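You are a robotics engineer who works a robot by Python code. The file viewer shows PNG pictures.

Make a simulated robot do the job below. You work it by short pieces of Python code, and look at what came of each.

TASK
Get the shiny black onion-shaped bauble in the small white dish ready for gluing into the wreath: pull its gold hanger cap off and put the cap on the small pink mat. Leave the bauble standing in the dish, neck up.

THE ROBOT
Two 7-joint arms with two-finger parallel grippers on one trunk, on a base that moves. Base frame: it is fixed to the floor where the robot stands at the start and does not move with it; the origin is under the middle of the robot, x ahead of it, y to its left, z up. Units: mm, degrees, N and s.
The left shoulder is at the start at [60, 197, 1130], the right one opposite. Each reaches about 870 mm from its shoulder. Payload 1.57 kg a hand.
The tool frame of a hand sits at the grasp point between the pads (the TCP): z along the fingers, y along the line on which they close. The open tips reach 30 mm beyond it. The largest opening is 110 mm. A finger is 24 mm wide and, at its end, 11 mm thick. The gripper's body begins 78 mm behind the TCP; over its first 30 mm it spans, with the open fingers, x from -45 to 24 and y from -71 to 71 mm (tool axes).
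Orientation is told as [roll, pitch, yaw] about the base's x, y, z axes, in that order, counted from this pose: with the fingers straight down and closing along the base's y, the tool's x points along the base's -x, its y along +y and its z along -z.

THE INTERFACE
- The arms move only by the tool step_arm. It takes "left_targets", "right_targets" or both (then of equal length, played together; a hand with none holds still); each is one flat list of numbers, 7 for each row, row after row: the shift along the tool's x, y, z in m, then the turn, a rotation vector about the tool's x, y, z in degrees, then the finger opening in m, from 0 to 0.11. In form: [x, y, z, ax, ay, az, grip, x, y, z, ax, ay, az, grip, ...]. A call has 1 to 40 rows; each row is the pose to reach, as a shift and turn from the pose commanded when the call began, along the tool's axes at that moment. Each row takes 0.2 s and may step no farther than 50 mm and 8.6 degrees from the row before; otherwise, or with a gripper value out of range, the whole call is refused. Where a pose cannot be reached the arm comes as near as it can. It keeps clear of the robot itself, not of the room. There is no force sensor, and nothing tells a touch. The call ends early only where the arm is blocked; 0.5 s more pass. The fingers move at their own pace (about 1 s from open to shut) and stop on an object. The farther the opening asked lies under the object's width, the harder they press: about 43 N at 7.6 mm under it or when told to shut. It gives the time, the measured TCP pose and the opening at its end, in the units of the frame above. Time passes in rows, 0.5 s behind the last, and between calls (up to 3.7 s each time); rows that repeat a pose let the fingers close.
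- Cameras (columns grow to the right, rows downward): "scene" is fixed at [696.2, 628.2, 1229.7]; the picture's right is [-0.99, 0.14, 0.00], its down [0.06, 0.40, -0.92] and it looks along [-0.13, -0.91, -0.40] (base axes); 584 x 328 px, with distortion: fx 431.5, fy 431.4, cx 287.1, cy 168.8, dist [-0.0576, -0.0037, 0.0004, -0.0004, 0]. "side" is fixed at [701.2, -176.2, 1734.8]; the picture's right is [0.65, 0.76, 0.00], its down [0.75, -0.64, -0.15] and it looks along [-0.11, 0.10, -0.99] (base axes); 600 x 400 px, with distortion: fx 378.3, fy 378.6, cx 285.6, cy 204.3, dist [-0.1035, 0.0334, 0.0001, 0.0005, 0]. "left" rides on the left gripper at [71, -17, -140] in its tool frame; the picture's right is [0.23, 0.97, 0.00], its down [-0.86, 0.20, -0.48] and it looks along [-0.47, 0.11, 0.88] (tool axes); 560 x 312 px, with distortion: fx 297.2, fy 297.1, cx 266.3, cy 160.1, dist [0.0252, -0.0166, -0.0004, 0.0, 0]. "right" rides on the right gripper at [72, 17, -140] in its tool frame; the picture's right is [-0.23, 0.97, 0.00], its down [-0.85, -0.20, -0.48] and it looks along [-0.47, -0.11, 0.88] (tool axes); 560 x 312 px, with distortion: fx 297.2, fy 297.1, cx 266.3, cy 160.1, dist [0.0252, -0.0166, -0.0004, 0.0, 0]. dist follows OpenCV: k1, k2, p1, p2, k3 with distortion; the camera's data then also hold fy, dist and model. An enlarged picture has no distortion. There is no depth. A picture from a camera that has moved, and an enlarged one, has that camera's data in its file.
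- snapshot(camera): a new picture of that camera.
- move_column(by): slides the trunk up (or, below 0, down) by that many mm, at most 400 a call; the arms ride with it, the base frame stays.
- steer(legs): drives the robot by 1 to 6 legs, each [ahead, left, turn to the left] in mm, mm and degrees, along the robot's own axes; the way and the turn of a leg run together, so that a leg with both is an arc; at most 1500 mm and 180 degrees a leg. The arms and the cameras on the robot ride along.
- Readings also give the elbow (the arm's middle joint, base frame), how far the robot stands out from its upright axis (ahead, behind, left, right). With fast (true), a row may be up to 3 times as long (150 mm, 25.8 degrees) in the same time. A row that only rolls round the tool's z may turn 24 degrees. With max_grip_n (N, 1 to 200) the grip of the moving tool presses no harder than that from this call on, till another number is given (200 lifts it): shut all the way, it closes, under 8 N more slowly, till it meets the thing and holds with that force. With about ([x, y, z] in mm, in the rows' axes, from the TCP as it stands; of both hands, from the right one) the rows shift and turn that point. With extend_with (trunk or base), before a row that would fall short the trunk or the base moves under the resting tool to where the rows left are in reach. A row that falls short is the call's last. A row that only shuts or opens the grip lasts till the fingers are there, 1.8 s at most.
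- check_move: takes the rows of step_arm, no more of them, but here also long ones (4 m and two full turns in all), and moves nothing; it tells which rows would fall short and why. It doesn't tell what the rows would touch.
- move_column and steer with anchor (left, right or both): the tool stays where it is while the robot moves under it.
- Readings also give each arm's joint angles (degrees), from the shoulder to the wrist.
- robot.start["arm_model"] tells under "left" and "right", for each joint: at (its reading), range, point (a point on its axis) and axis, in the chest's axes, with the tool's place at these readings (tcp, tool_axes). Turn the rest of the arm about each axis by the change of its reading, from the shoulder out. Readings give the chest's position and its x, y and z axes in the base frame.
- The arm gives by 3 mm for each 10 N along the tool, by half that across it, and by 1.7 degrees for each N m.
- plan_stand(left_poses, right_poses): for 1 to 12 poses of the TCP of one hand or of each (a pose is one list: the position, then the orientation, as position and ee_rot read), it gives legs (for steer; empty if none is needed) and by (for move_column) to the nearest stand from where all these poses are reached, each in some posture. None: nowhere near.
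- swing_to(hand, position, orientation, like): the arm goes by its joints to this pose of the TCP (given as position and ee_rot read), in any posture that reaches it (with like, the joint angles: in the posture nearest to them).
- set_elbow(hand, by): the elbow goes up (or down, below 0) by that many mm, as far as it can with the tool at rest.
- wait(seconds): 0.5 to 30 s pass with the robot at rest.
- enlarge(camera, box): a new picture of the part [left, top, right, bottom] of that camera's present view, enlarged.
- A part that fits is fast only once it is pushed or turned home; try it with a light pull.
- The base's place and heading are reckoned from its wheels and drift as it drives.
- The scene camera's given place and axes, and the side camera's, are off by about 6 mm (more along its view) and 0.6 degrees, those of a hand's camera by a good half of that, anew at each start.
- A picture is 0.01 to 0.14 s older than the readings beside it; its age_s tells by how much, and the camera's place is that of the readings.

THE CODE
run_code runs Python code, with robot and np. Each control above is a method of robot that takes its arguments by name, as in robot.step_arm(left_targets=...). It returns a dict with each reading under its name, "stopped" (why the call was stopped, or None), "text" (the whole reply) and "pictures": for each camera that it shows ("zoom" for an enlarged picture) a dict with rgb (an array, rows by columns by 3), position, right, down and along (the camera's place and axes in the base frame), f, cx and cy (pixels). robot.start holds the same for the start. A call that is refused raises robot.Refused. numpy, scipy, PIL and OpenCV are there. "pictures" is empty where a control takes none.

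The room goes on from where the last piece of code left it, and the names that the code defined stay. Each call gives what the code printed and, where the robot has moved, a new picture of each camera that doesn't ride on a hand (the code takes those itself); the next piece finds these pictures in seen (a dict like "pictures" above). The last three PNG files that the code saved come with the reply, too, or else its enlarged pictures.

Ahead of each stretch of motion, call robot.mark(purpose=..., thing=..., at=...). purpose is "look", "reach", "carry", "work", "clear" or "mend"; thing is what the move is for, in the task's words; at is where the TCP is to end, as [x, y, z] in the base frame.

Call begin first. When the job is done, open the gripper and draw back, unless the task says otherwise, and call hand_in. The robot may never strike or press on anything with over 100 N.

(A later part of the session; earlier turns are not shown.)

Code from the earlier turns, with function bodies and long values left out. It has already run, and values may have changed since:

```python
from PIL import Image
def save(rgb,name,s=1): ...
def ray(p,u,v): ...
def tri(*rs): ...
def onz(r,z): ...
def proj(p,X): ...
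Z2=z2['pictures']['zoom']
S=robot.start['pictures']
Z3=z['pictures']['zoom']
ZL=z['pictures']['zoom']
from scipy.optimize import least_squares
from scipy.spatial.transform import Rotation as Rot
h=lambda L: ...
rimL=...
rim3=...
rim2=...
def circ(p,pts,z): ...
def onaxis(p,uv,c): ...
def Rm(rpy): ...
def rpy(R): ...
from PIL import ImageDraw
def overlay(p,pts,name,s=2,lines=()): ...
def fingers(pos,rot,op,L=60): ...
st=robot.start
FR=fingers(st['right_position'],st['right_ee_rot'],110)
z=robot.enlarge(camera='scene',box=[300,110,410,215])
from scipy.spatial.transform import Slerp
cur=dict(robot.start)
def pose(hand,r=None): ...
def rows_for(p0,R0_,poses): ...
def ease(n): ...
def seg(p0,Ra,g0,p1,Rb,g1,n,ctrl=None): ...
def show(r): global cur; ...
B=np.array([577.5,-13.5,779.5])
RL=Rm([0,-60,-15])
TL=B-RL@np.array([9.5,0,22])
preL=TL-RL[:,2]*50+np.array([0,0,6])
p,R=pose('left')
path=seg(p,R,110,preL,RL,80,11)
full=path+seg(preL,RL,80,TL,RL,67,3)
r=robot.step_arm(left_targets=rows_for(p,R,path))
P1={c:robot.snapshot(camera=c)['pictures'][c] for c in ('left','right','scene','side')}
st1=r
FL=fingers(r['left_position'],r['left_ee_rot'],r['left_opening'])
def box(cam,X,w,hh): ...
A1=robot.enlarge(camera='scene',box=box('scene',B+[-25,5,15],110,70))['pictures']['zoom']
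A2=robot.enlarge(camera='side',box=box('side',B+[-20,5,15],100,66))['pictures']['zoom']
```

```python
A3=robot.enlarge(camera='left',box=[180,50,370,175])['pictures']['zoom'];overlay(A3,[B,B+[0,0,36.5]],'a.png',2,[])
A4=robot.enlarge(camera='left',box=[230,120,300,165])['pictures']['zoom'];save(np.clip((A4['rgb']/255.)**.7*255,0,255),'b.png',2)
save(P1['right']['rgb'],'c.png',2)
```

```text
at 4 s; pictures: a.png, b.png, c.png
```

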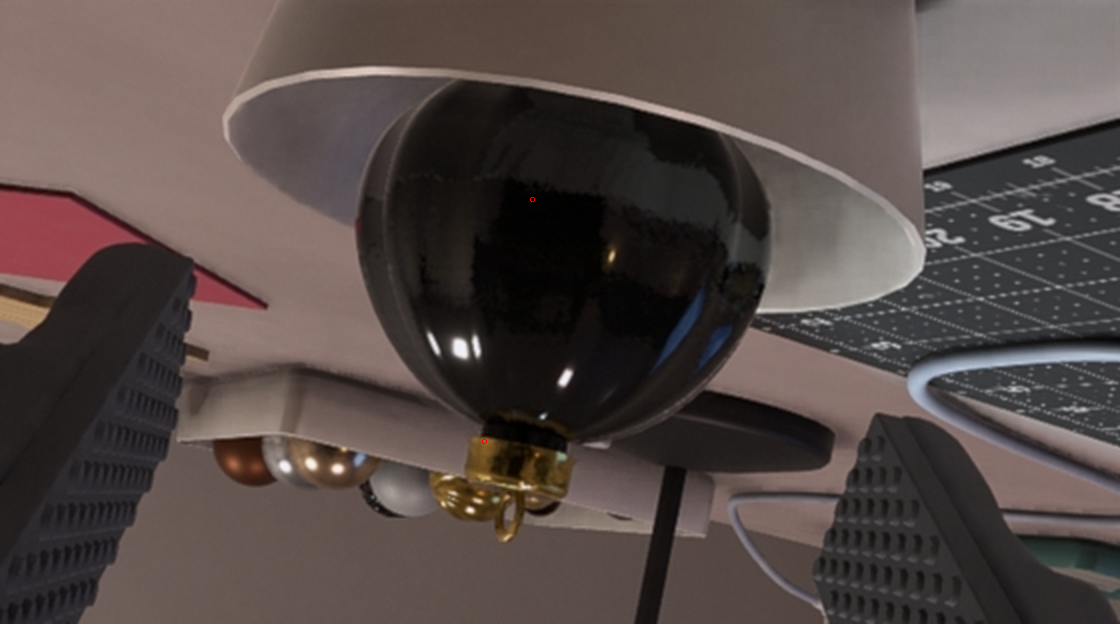

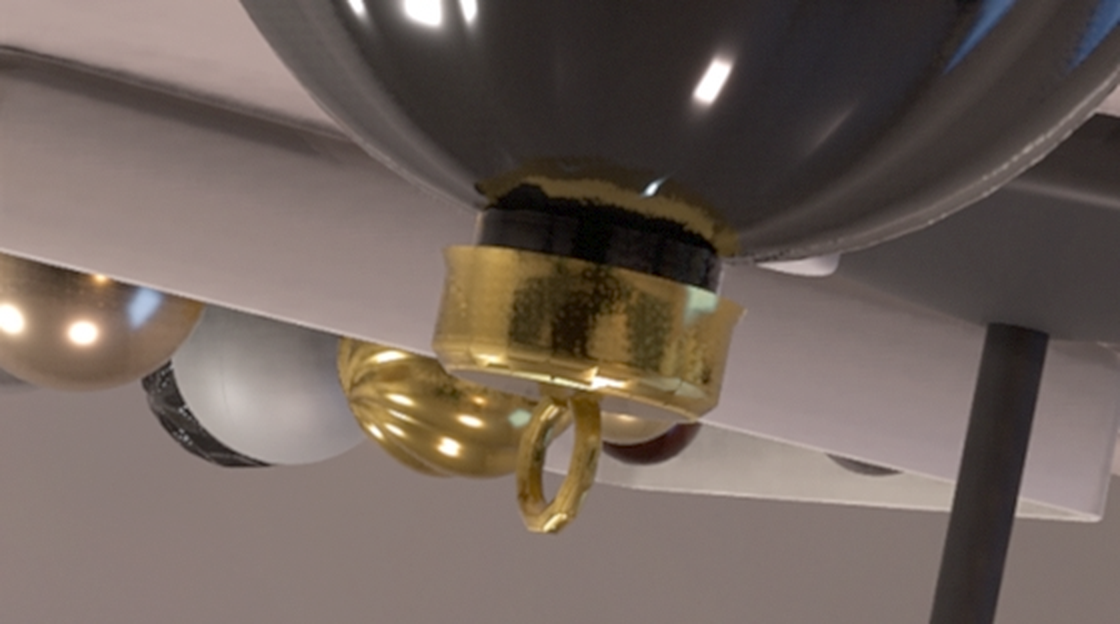

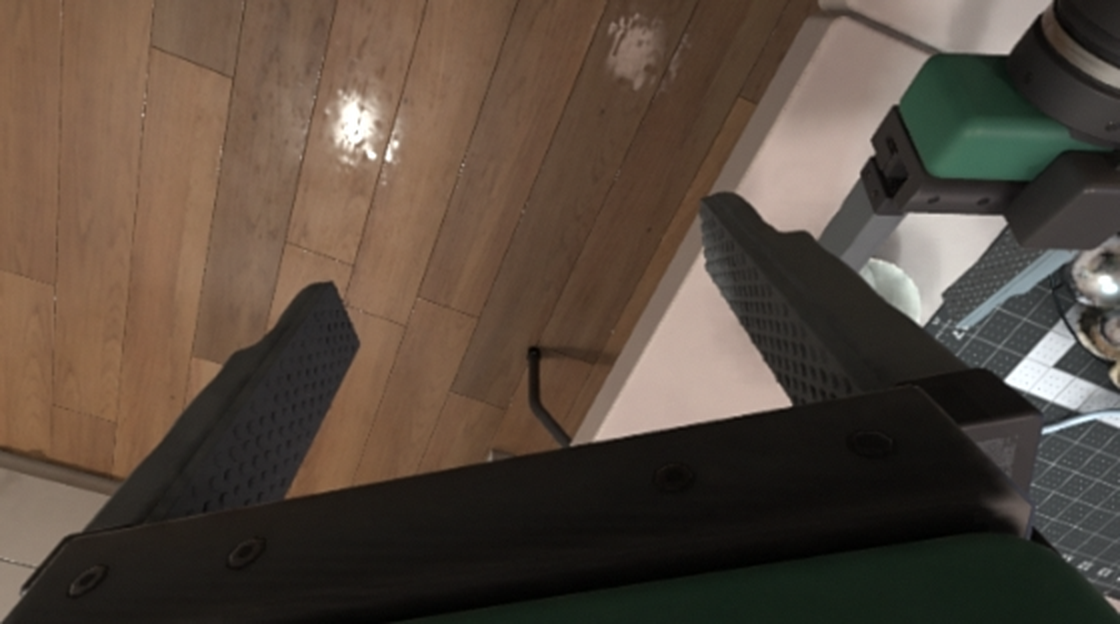

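```python
def corr(p,d):
    q=dict(p);C=np.array([p['right'],p['down'],p['along']]).T
    C2=C@Rot.from_rotvec(d[3:6],degrees=True).as_matrix()
    q['position']=np.array(p['position'])+C@d[:3];q['right'],q['down'],q['along']=C2.T;return q
def tp(st,hand,q): 
    p_,R_=pose(hand,st);return p_+R_@np.array(q,float)
H=lambda a,b:h([(a,b)])[0]
o=st1['left_opening']/2
known=[('scene',A1,H(619,112),tp(st1,'left',(-12,-o,30))),('scene',A1,H(675,211),tp(st1,'left',(12,-o,30))),
('scene',A1,H(592,347),tp(st1,'left',(-12,o,30))),('scene',A1,H(655,479),tp(st1,'left',(12,o+11,30))),
('side',A2,H(387,457),tp(st1,'left',(-12,-o,30))),('side',A2,H(340,476),tp(st1,'left',(-12,-o-11,30))),
('side',A2,H(747,293),tp(st1,'left',(-12,o,30))),('side',A2,H(792,269),tp(st1,'left',(-12,o+11,30))),('side',A2,H(715,266),tp(st1,'left',(12,o,30))),
('left',A3,H(197,258),tp(st1,'left',(12,-o,30))),('left',A3,H(173,466),tp(st1,'left',(-12,-o,30))),
('left',A3,H(876,412),tp(st1,'left',(12,o,30))),('left',A3,H(810,585),tp(st1,'left',(-12,o,30))),
('left',S['left'],H(352,196),tp(robot.start,'left',(12,-55,30))),('left',S['left'],H(343,267),tp(robot.start,'left',(-12,-55,30))),
('left',S['left'],H(714,275),tp(robot.start,'left',(12,55,30))),('left',S['left'],H(690,340),tp(robot.start,'left',(-12,55,30))),
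]
caps=[('scene',A1,H(471,254)),('side',A2,H(638,481)),('left',ZL,H(490,374)),('left',A4,H(572,395))]
rim4=h([(226,125),(240,96),(300,75),(380,70),(470,76),(600,96),(720,128),(830,175),(895,215),(922,255),(900,287),(830,308),(780,311),(330,216),(270,185)])
rims=[('left',ZL,rimL),('scene',Z3,rim3),('side',Z2,rim2),('left',A3,rim4)]
ci={'scene':0,'side':6,'left':12}
def res(x):
    out=[]
    for c,i in ci.items():
        sp,sr=(2.3,.22) if c=='left' else (4,.38)
        out+=list(x[i:i+3]/sp)+list(x[i+3:i+6]/sr)
    def rr(c,p,uv,X,s):
        o_,d=ray(corr(p,x[ci[c]:ci[c]+6]),*uv);return list(np.cross(X-o_,d)/s)
    for c,p,uv,X in known: out+=rr(c,p,uv,X,0.8)
    for c,p,uv in caps: out+=rr(c,p,uv,x[18:21],0.6 if p is not ZL else 1.2)
    for c,p,pts in rims:
        q=corr(p,x[ci[c]:ci[c]+6])
        for uv in pts:
            o_,d=ray(q,*uv);X=onz((o_,d),x[23]);n=X[:2]-x[21:23];rad=np.linalg.norm(n);n/=rad
            k=abs(d[2])/np.hypot(d[2],d[:2]@n)
            out.append((rad-x[24])*k/(1.5 if p is not ZL else 3))
    return np.array(out)
x0=np.r_[np.zeros(18),577,-13,818,577,-13,776,50]
s=least_squares(res,x0);X=s.x
print(X[:18].reshape(3,6).round(2),X[18:].round(1),s.cost)
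for c,p,uv,Y in known:
    o_,d=ray(corr(p,X[ci[c]:ci[c]+6]),*uv);print(c,np.linalg.norm(np.cross(Y-o_,d)).round(1),end='; ')
for c,p,uv in caps:
    o_,d=ray(corr(p,X[ci[c]:ci[c]+6]),*uv);print('cap',c,np.linalg.norm(np.cross(X[18:21]-o_,d)).round(1),end='; ')
cap=X[18:21].copy()
cA3=corr(A3,X[12:18]);cA4=corr(A4,X[12:18])
print()
for p_,n,uv in [(cA4,'capbotL',(443,248)),(cA4,'capbotR',(746,310)),(cA4,'captopL',(434,360)),(cA4,'captopR',(715,415)),(cA4,'neckL',(482,208)),(cA4,'neckR',(722,258)),(cA4,'ring',(545,533))]+[(cA3,'L',u) for u in [(420,103),(385,135),(365,180),(357,225),(366,280),(392,345),(440,400)]]+[(cA3,'R',u) for u in [(735,145),(763,190),(773,240),(767,290),(742,340),(690,397),(620,436)]]:
    Y,rad=onaxis(p_,H(*uv),cap);print(n,Y.round(1),round(rad,1))
```

```text
[[-0.41 -2.21  0.41  0.12 -0.12  0.04]
 [ 2.6  -1.79  3.35  0.26  0.25 -0.13]
 [-0.01 -2.14  3.99  0.05 -0.03 -0.04]] [577.3  -8.1 819.9 577.1  -8.2 779.3  49.5] 20.213052273446795
scene 0.9; scene 0.2; scene 0.8; scene 0.3; side 1.0; side 0.7; side 0.7; side 0.4; side 0.7; left 0.7; left 2.4; left 1.2; left 1.3; left 0.4; left 1.6; left 1.3; left 1.2; cap scene 0.3; cap side 0.1; cap left 0.3; cap left 0.3; 
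capbotL [575.7 -16.  814.1] 8.1
capbotR [ 5.783e+02 -2.000e-01  8.142e+02] 7.9
captopL [575.9 -15.3 819.9] 7.4
captopR [ 5.783e+02 -7.000e-01  8.198e+02] 7.4
neckL [576.1 -14.5 811.7] 6.5
neckR [578.2  -2.  811.8] 6.2
ring [577.3  -8.1 827.5] 0.0
L [570.7 -31.3 768.8] 24.1
L [569.1 -34.9 774.6] 28.1
L [568.5 -36.3 781.5] 29.6
L [568.6 -36.1 788. ] 29.4
L [569.7 -33.6 795.3] 26.6
L [571.8 -28.6 803.4] 21.2
L [574.4 -20.8 809.6] 13.0
R [578.7  13.2 765.6] 21.3
R [578.4  18.3 771.5] 26.4
R [578.1  21.1 778.5] 29.2
R [578.1  21.6 785.7] 29.7
R [578.3  19.4 793.2] 27.5
R [578.7  13.8 802.4] 21.9
R [578.7   5.  809.6] 13.2
at 4 s; pictures: none, as the robot has not moved
```

```python
B=np.array([577.3,-8.1,783.5])
p,R=pose('left')
TL=B-R@np.array([9.5,0,22])
print(TL,R.T@(TL-p))
robot.mark(purpose='reach',thing='black onion-shaped bauble',at=[float(x) for x in TL])
path=seg(p,R,80,TL,R,68,5,ctrl=TL-R[:,2]*25+np.array([0,0,2]))
path=[(a,b,max(68,80-6*(i+1))) for i,(a,b,g) in enumerate(path)]
r=robot.step_arm(left_targets=rows_for(p,R,path));show(r);st2=r
FL=fingers(r['left_position'],r['left_ee_rot'],r['left_opening'])
def cz(cam,bx):
    q=robot.enlarge(camera=cam,box=bx)['pictures']['zoom']
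    return corr(q,X[ci[cam]:ci[cam]+6]) if cam in ci else q
C1=cz('scene',box('scene',B+[-10,5,5],90,56));overlay(C1,[B,cap],'a.png',2,FL)
C2=cz('side',box('side',B+[-5,0,5],75,50));overlay(C2,[B,cap],'b.png',2,FL)
C3=cz('left',[170,55,370,195]);overlay(C3,[B,cap],'c.png',2,FL)
```

```text
[563.53541912  -4.46791036 802.77677976] [ 1.96748357  3.95942158 50.9667719 ]
stopped None
time 5.4
left_position [563.3, -4.2, 804.6]
left_ee_rot [0.4, -59.8, -15.4]
left_opening 68.6
right_position [406.4, -191.7, 1001.0]
right_ee_rot [0.1, 0.1, 0.0]
right_opening 110.1
left_joint angles [-27.1, 63.6, -0.9, 115.8, 11.3, -59.2, 0.5]
right_joint angles [-5.3, 10.8, -4.6, 121.7, 1.2, 47.5, -0.1]
left_elbow [321.0, 65.3, 1237.3]
right_elbow [152.2, -191.3, 1426.5]
robot x, y, heading [-2.1, 0.7, 0.1]
chest position [3.5, -0.8, 1128.8]
at 5 s; pictures: scene, side, a.png, b.png, c.png
```

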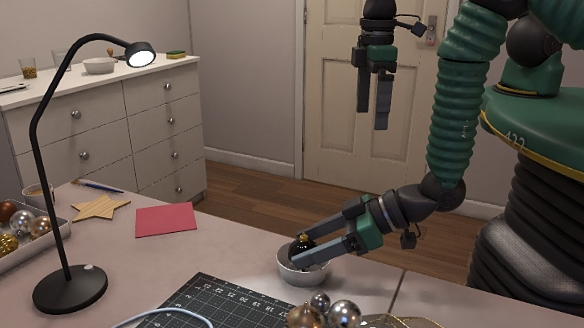

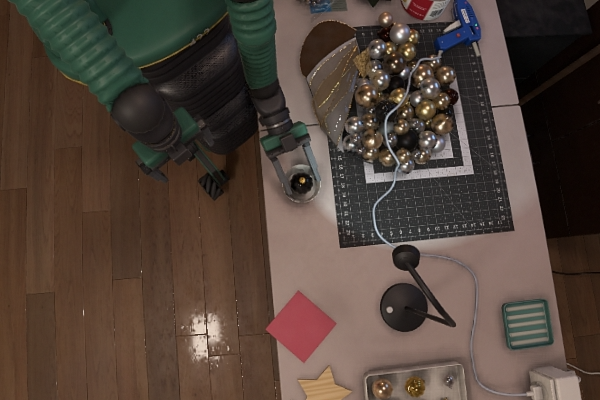

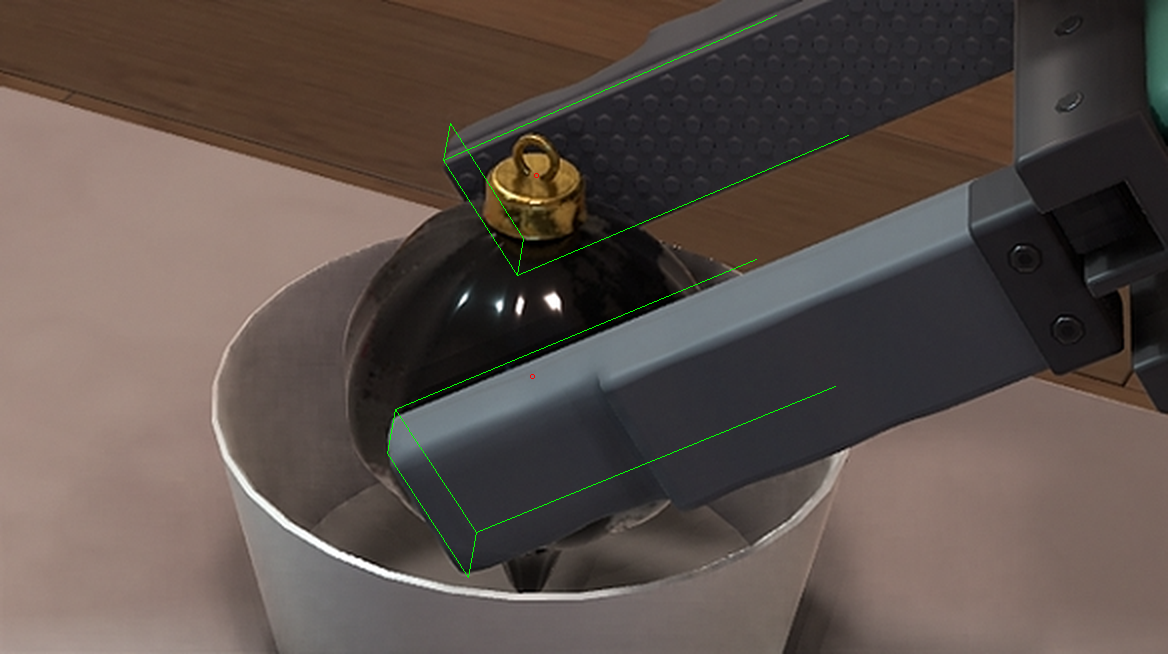

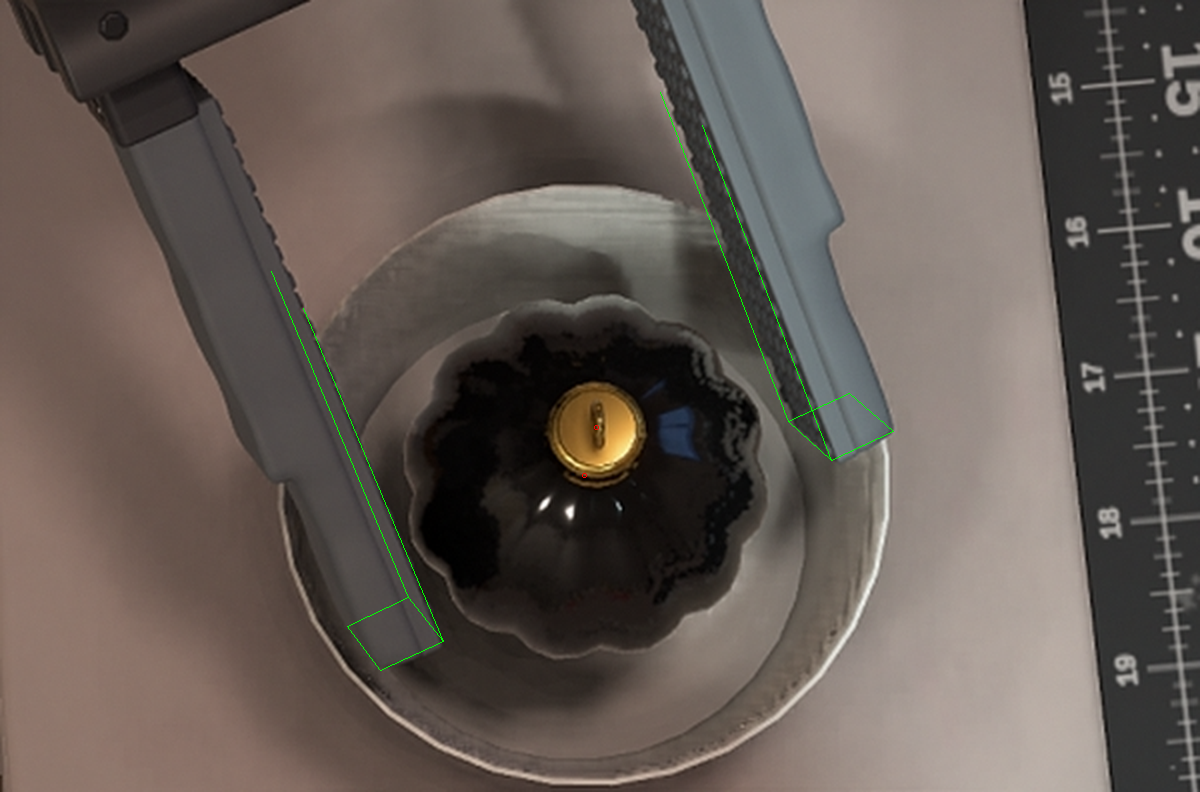

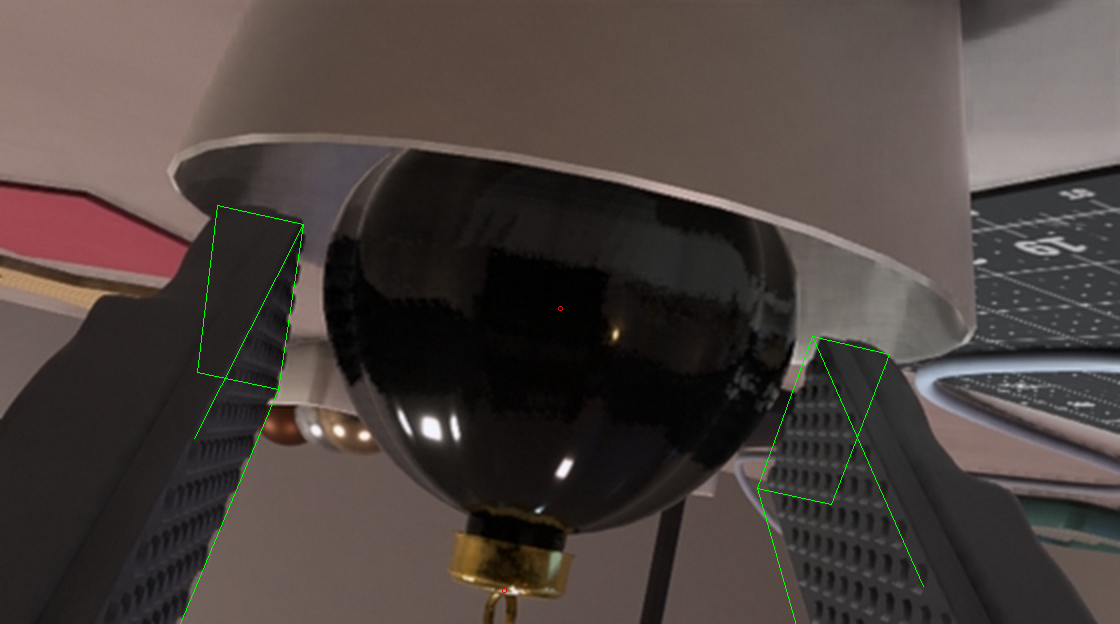

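```python
p,R=pose('left');print(R.T@(B-p))
robot.mark(purpose='reach',thing='black onion-shaped bauble',at=[float(x) for x in p+R[:,0]*1.8])
rows=[0.0018,0,0,0,0,0,0.064, 0.0018,0,0,0,0,0,0.060, 0.0018,0,0,0,0,0,0.0]
r=robot.step_arm(left_targets=rows,max_grip_n=15);show(r);st3=r
FL=fingers(r['left_position'],r['left_ee_rot'],r['left_opening'])
C1=cz('scene',box('scene',B+[-10,5,5],90,56));overlay(C1,[B,cap],'a.png',2,FL)
C2=cz('side',box('side',B+[-5,0,5],75,50));overlay(C2,[B,cap],'b.png',2,FL)
C3=cz('left',[170,70,370,210]);overlay(C3,[B,cap],'c.png',2,FL)
```

```text
[10.92580716 -0.20397074 23.17337122]
stopped None
time 7.1
left_position [563.1, -5.1, 800.7]
left_ee_rot [-0.2, -60.1, -15.1]
left_opening 58.3
right_position [406.3, -191.7, 1001.1]
right_ee_rot [0.1, 0.1, 0.0]
right_opening 110.1
left_joint angles [-26.9, 64.1, -0.8, 115.7, 11.0, -59.8, 0.8]
right_joint angles [-5.2, 10.8, -4.6, 121.7, 1.2, 47.5, -0.1]
left_elbow [323.1, 64.7, 1235.0]
right_elbow [152.2, -191.3, 1426.5]
robot x, y, heading [-2.1, 0.7, 0.1]
chest position [3.3, -0.8, 1128.8]
at 7 s; pictures: scene, side, a.png, b.png, c.png
```

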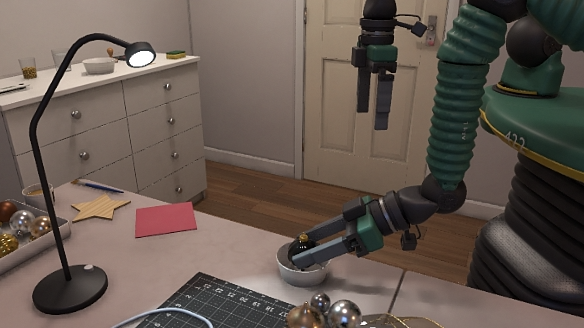

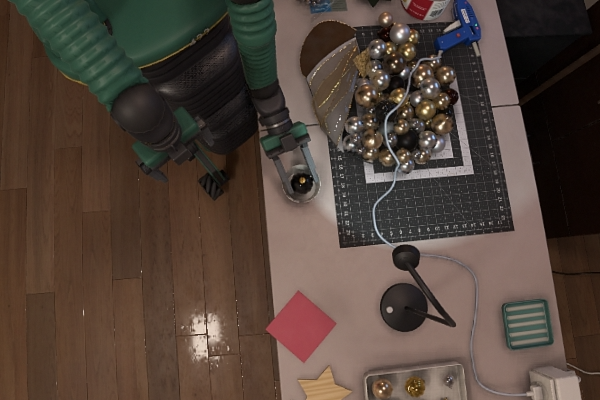

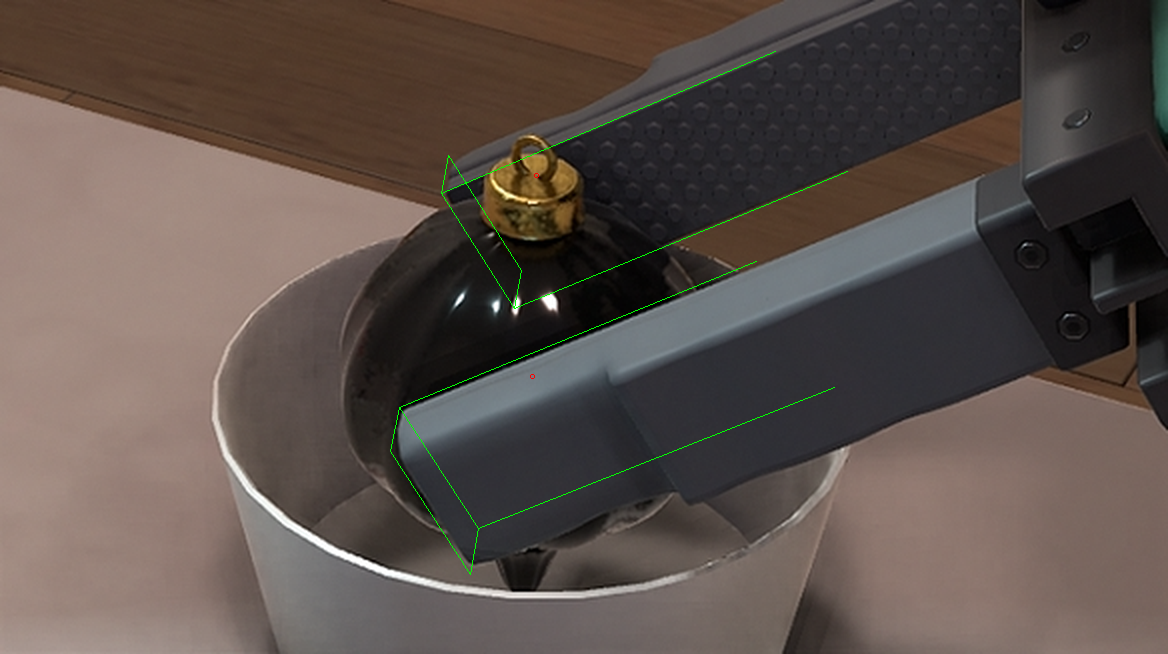

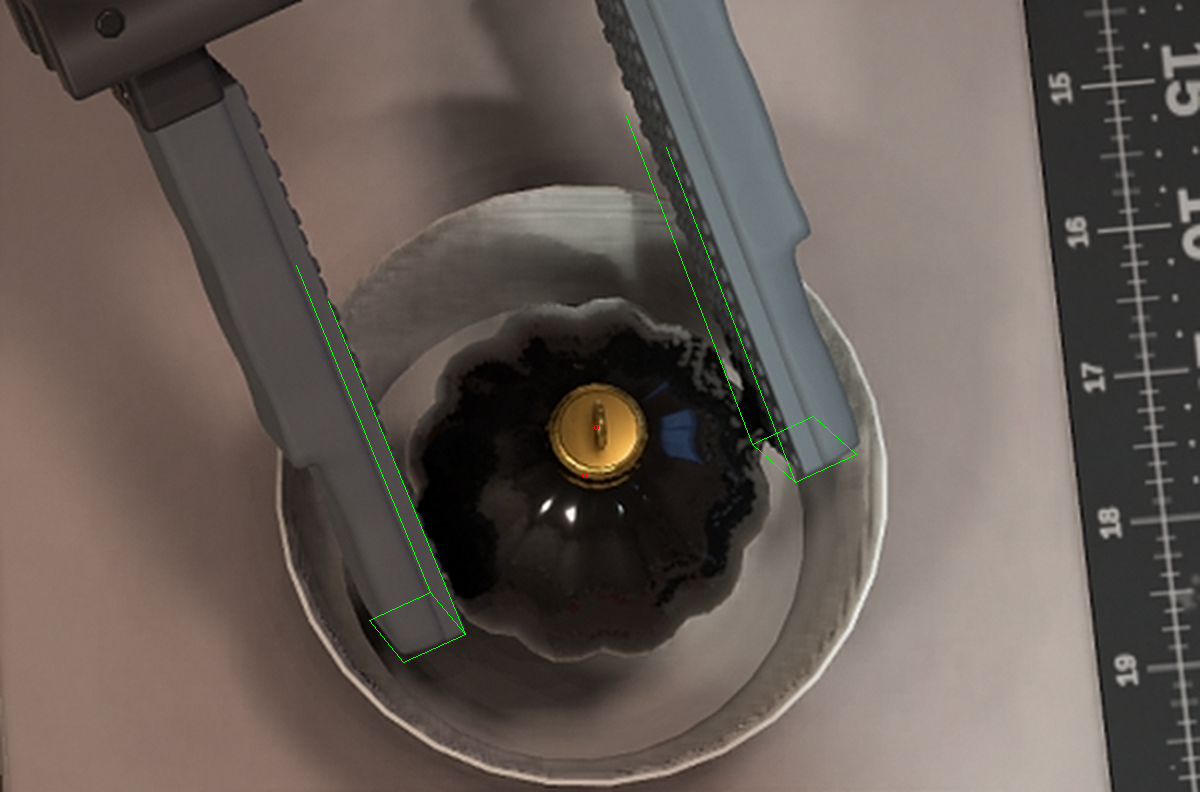

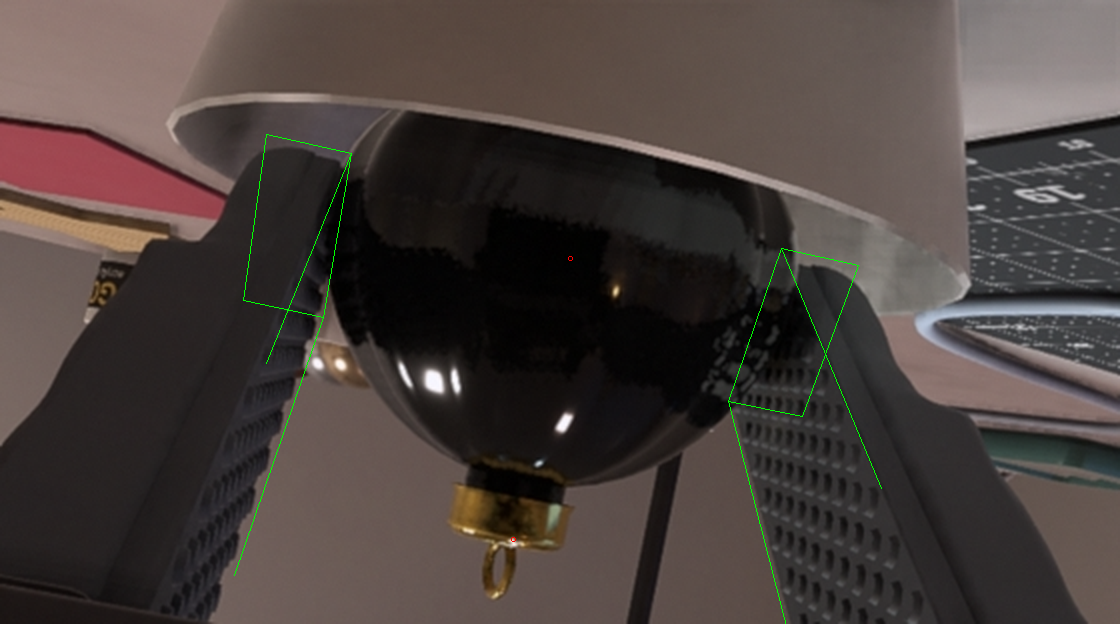

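```python
cap=np.array([577.6,-8.1,819.8])
RR=Rm([0,0,-15])
preR=cap+[0,0,48]
p,R=pose('right')
path=seg(p,R,110,preR,RR,30,11,ctrl=[570,-20,985])
path=[(a,b,max(30,110-10*(i+1))) for i,(a,b,g) in enumerate(path)]
rows=rows_for(p,R,path)
t=robot.check_move(right_targets=rows)['text'];print(t)
if 'every row is in reach' in t:
    robot.mark(purpose='reach',thing='gold hanger cap',at=[float(x) for x in preR])
    r=robot.step_arm(right_targets=rows);show(r);st4=r
    FR=fingers(r['right_position'],r['right_ee_rot'],r['right_opening'])
    C1=cz('scene',box('scene',cap+[0,0,10],90,56));overlay(C1,[cap],'a.png',2,FR)
    C2=cz('right',[170,70,370,210]);overlay(C2,[cap],'b.png',2,FR)
    C3=cz('left',[170,110,370,250]);overlay(C3,[cap],'c.png',2,FR)
```

```text
every row is in reach
stopped None
time 10.5
left_position [562.7, -3.8, 801.4]
left_ee_rot [0.1, -60.1, -15.4]
left_opening 58.3
right_position [577.3, -8.5, 868.4]
right_ee_rot [-0.3, 0.1, -14.9]
right_opening 30.2
left_joint angles [-27.1, 64.0, -0.8, 115.8, 11.2, -60.0, 0.6]
right_joint angles [-22.2, 56.9, -3.3, 69.6, 3.1, 53.7, 33.5]
left_elbow [321.9, 64.1, 1231.6]
right_elbow [319.2, -94.2, 1269.7]
robot x, y, heading [-2.1, 0.7, 0.1]
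chest position [4.0, -0.0, 1128.8]
at 11 s; pictures: scene, side, a.png, b.png, c.png
```

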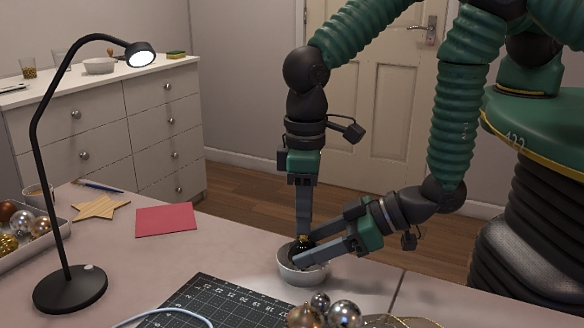

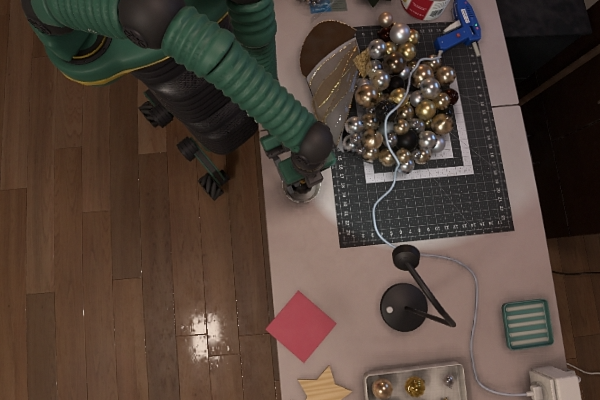

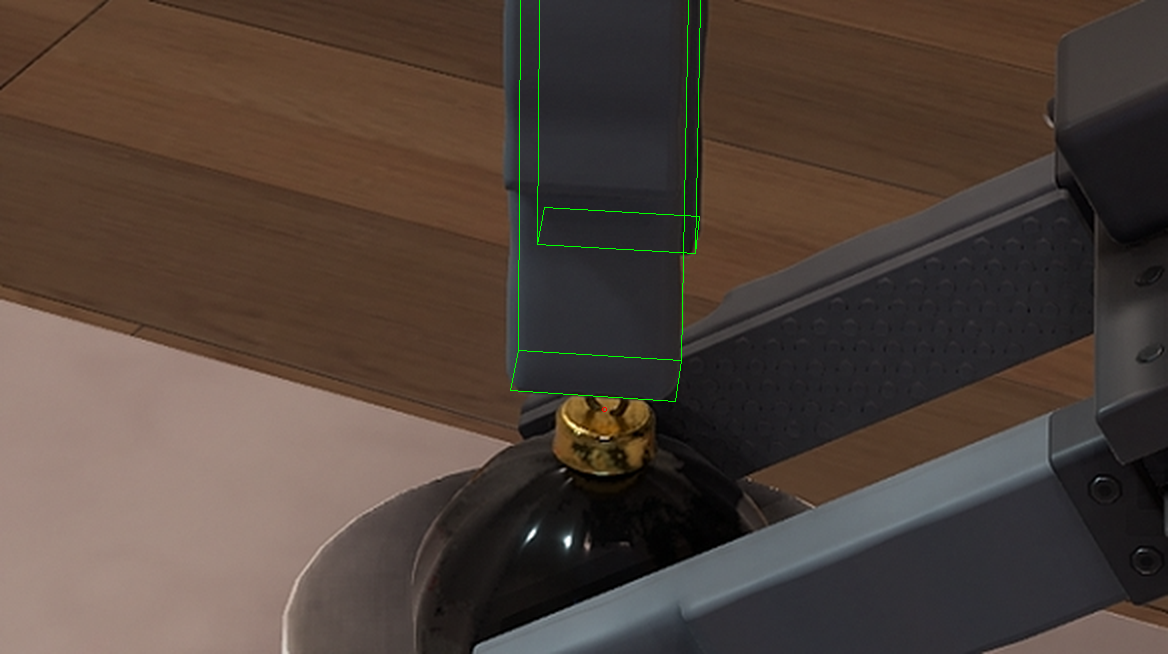

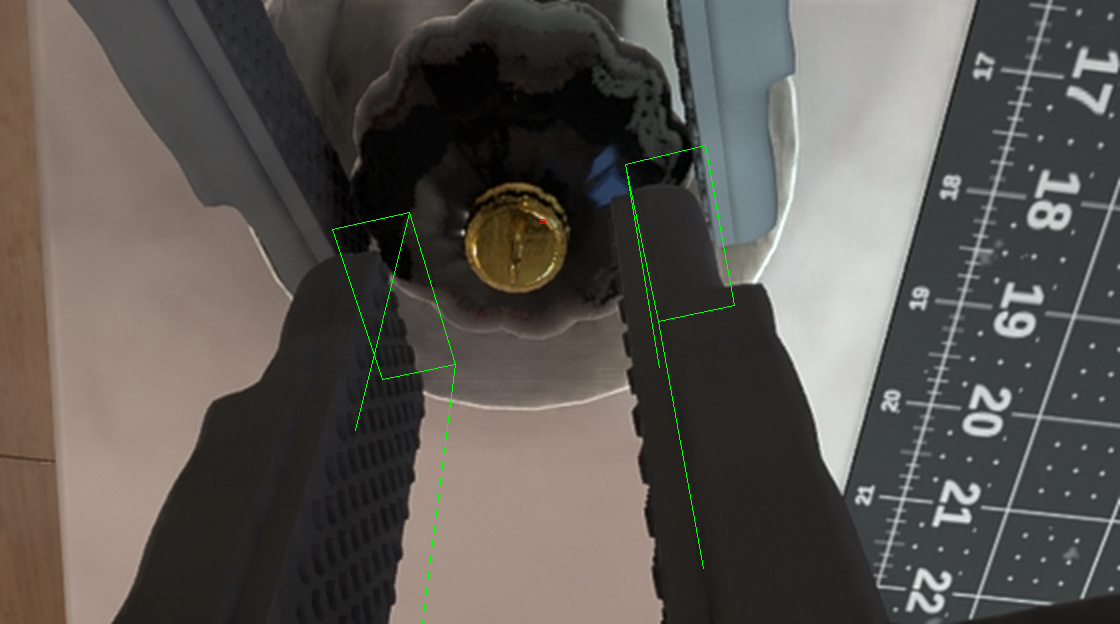

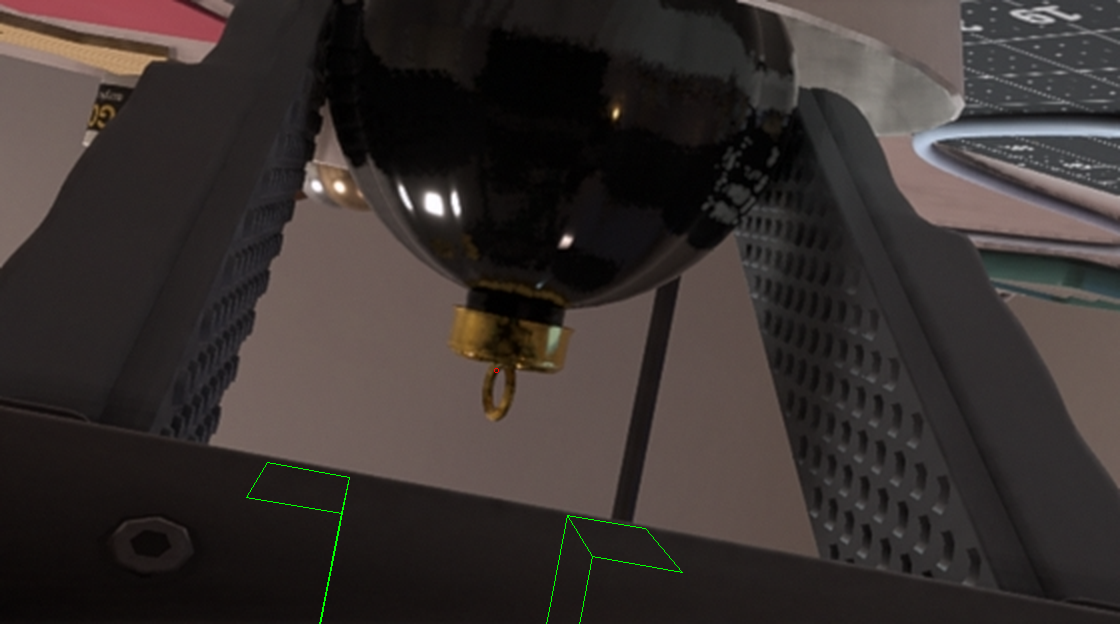

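```python
robot.mark(purpose='reach',thing='gold hanger cap',at=[577.4,-8.3,844.3])
rows=[]
for dz,g in [(8,27),(16,24),(22,22),(23.8,22)]: rows+=[0,0,dz/1000,0,0,0,g/1000]
r=robot.step_arm(right_targets=rows);show(r);st5=r
FR=fingers(r['right_position'],r['right_ee_rot'],r['right_opening'])
C1=cz('scene',box('scene',cap+[0,0,0],90,56));overlay(C1,[cap],'a.png',2,FR)
C2=cz('right',[200,95,330,185]);overlay(C2,[],'b.png',2,[])
C3=cz('left',[205,150,315,220]);C3['rgb']=np.clip((C3['rgb']/255.)**.7*255,0,255);overlay(C3,[cap],'c.png',2,FR)
```

```text
stopped None
time 12.2
left_position [562.7, -3.8, 801.4]
left_ee_rot [0.1, -60.1, -15.4]
left_opening 58.3
right_position [577.0, -8.5, 844.8]
right_ee_rot [0.0, -0.1, -15.0]
right_opening 22.3
left_joint angles [-27.1, 64.0, -0.8, 115.8, 11.2, -59.9, 0.6]
right_joint angles [-22.1, 59.4, -3.2, 69.7, 3.3, 50.9, 33.4]
left_elbow [321.9, 64.1, 1231.6]
right_elbow [324.4, -91.0, 1256.1]
robot x, y, heading [-2.1, 0.7, 0.1]
chest position [3.3, -0.1, 1129.1]
at 12 s; pictures: scene, side, a.png, b.png, c.png
```

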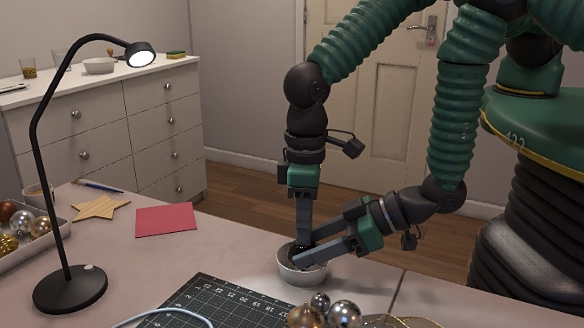

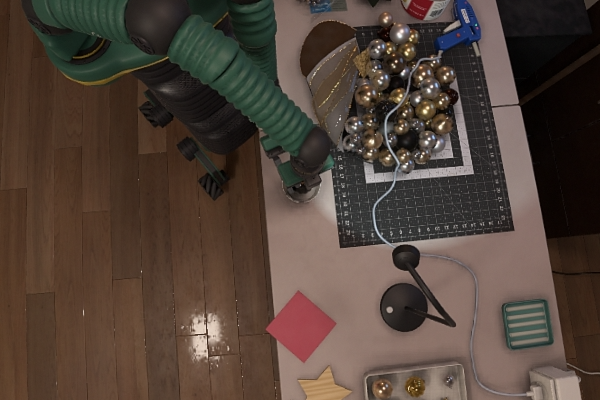

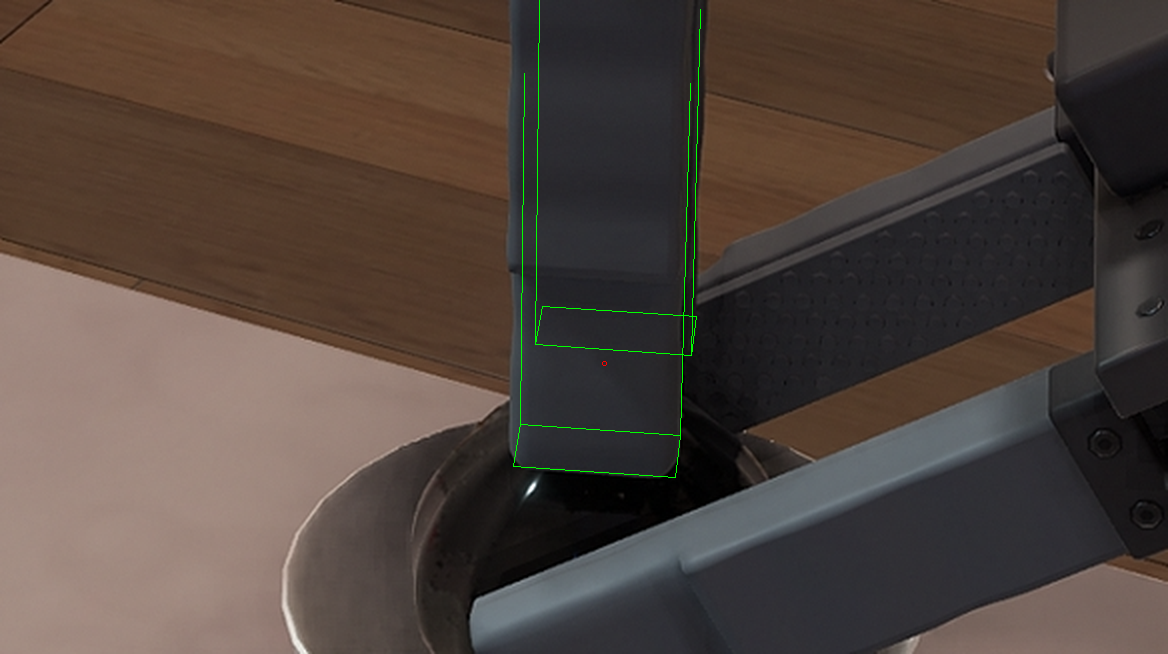

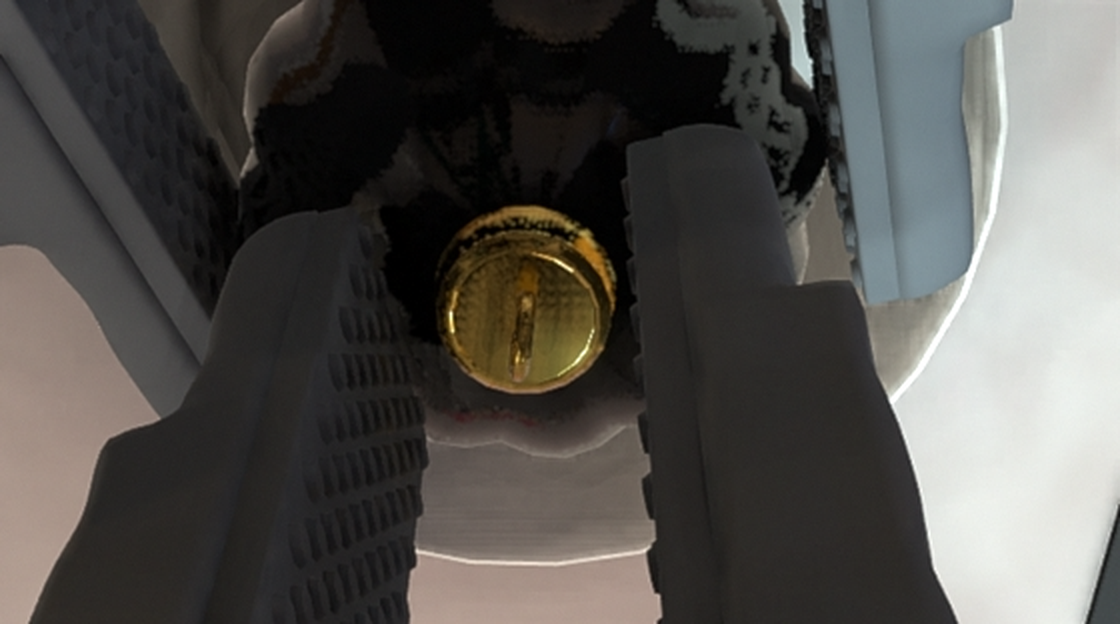

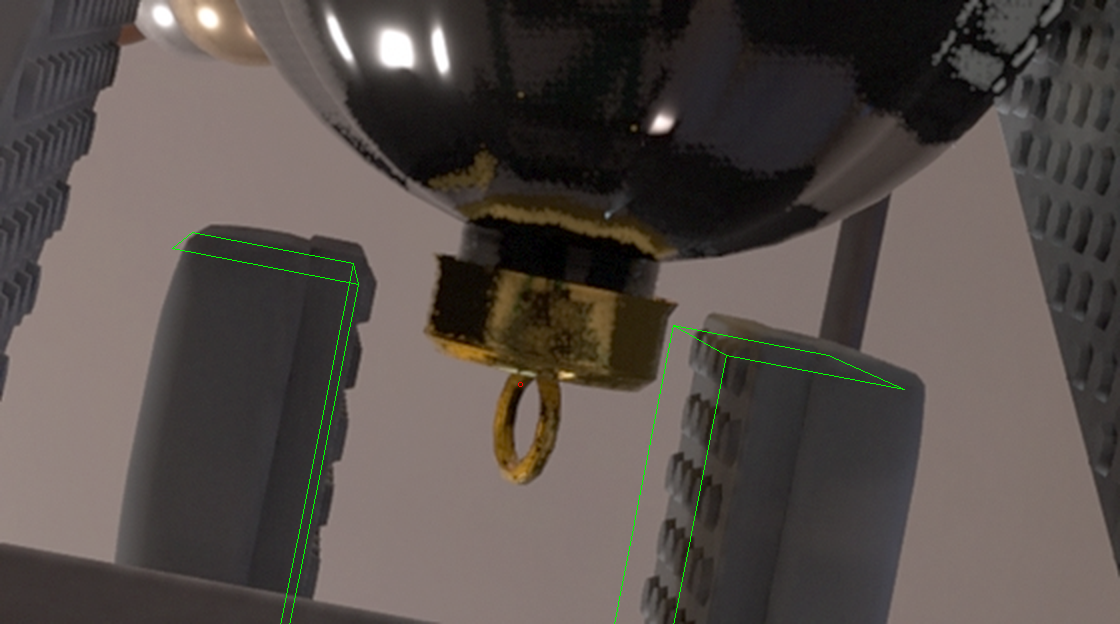

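```python
robot.mark(purpose='reach',thing='gold hanger cap',at=[577.2,-8.3,844.6])
r=robot.step_arm(right_targets=[0,0,0,0,0,0,0.0],max_grip_n=20);print(r['right_opening'],r['right_position'],r['left_opening'])
def lz(name,bx=[190,130,330,220]):
    q=cz('left',bx);save(np.clip((q['rgb']/255.)**.7*255,0,255),name,2);return q
lz('a.png')
if 11<r['right_opening']<17.5:
    robot.mark(purpose='work',thing='gold hanger cap',at=[577.2,-8.3,858.6])
    rows=[]
    for dz in (1.5,3.5,6,8.5,11,14): rows+=[0,0,-dz/1000,0,0,0,0.0]
    r=robot.step_arm(right_targets=rows);show(r);st6=r
    lz('b.png')
    C1=cz('scene',box('scene',B+[-10,5,5],90,56));overlay(C1,[B,cap],'c.png',2,[])
```

```text
13.8 [577.1, -8.1, 844.9] 58.3
stopped None
time 14.9
left_position [562.7, -3.9, 801.4]
left_ee_rot [0.1, -60.1, -15.3]
left_opening 58.3
right_position [578.4, -8.1, 858.8]
right_ee_rot [-0.3, 0.1, -15.0]
right_opening 13.8
left_joint angles [-27.1, 64.0, -0.8, 115.8, 11.2, -59.9, 0.7]
right_joint angles [-22.0, 58.1, -3.2, 69.4, 3.2, 52.7, 33.3]
left_elbow [323.2, 60.6, 1234.7]
right_elbow [323.1, -92.3, 1263.3]
robot x, y, heading [-2.1, 0.7, 0.1]
chest position [3.2, -0.2, 1129.1]
at 15 s; pictures: scene, side, a.png, b.png, c.png
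```

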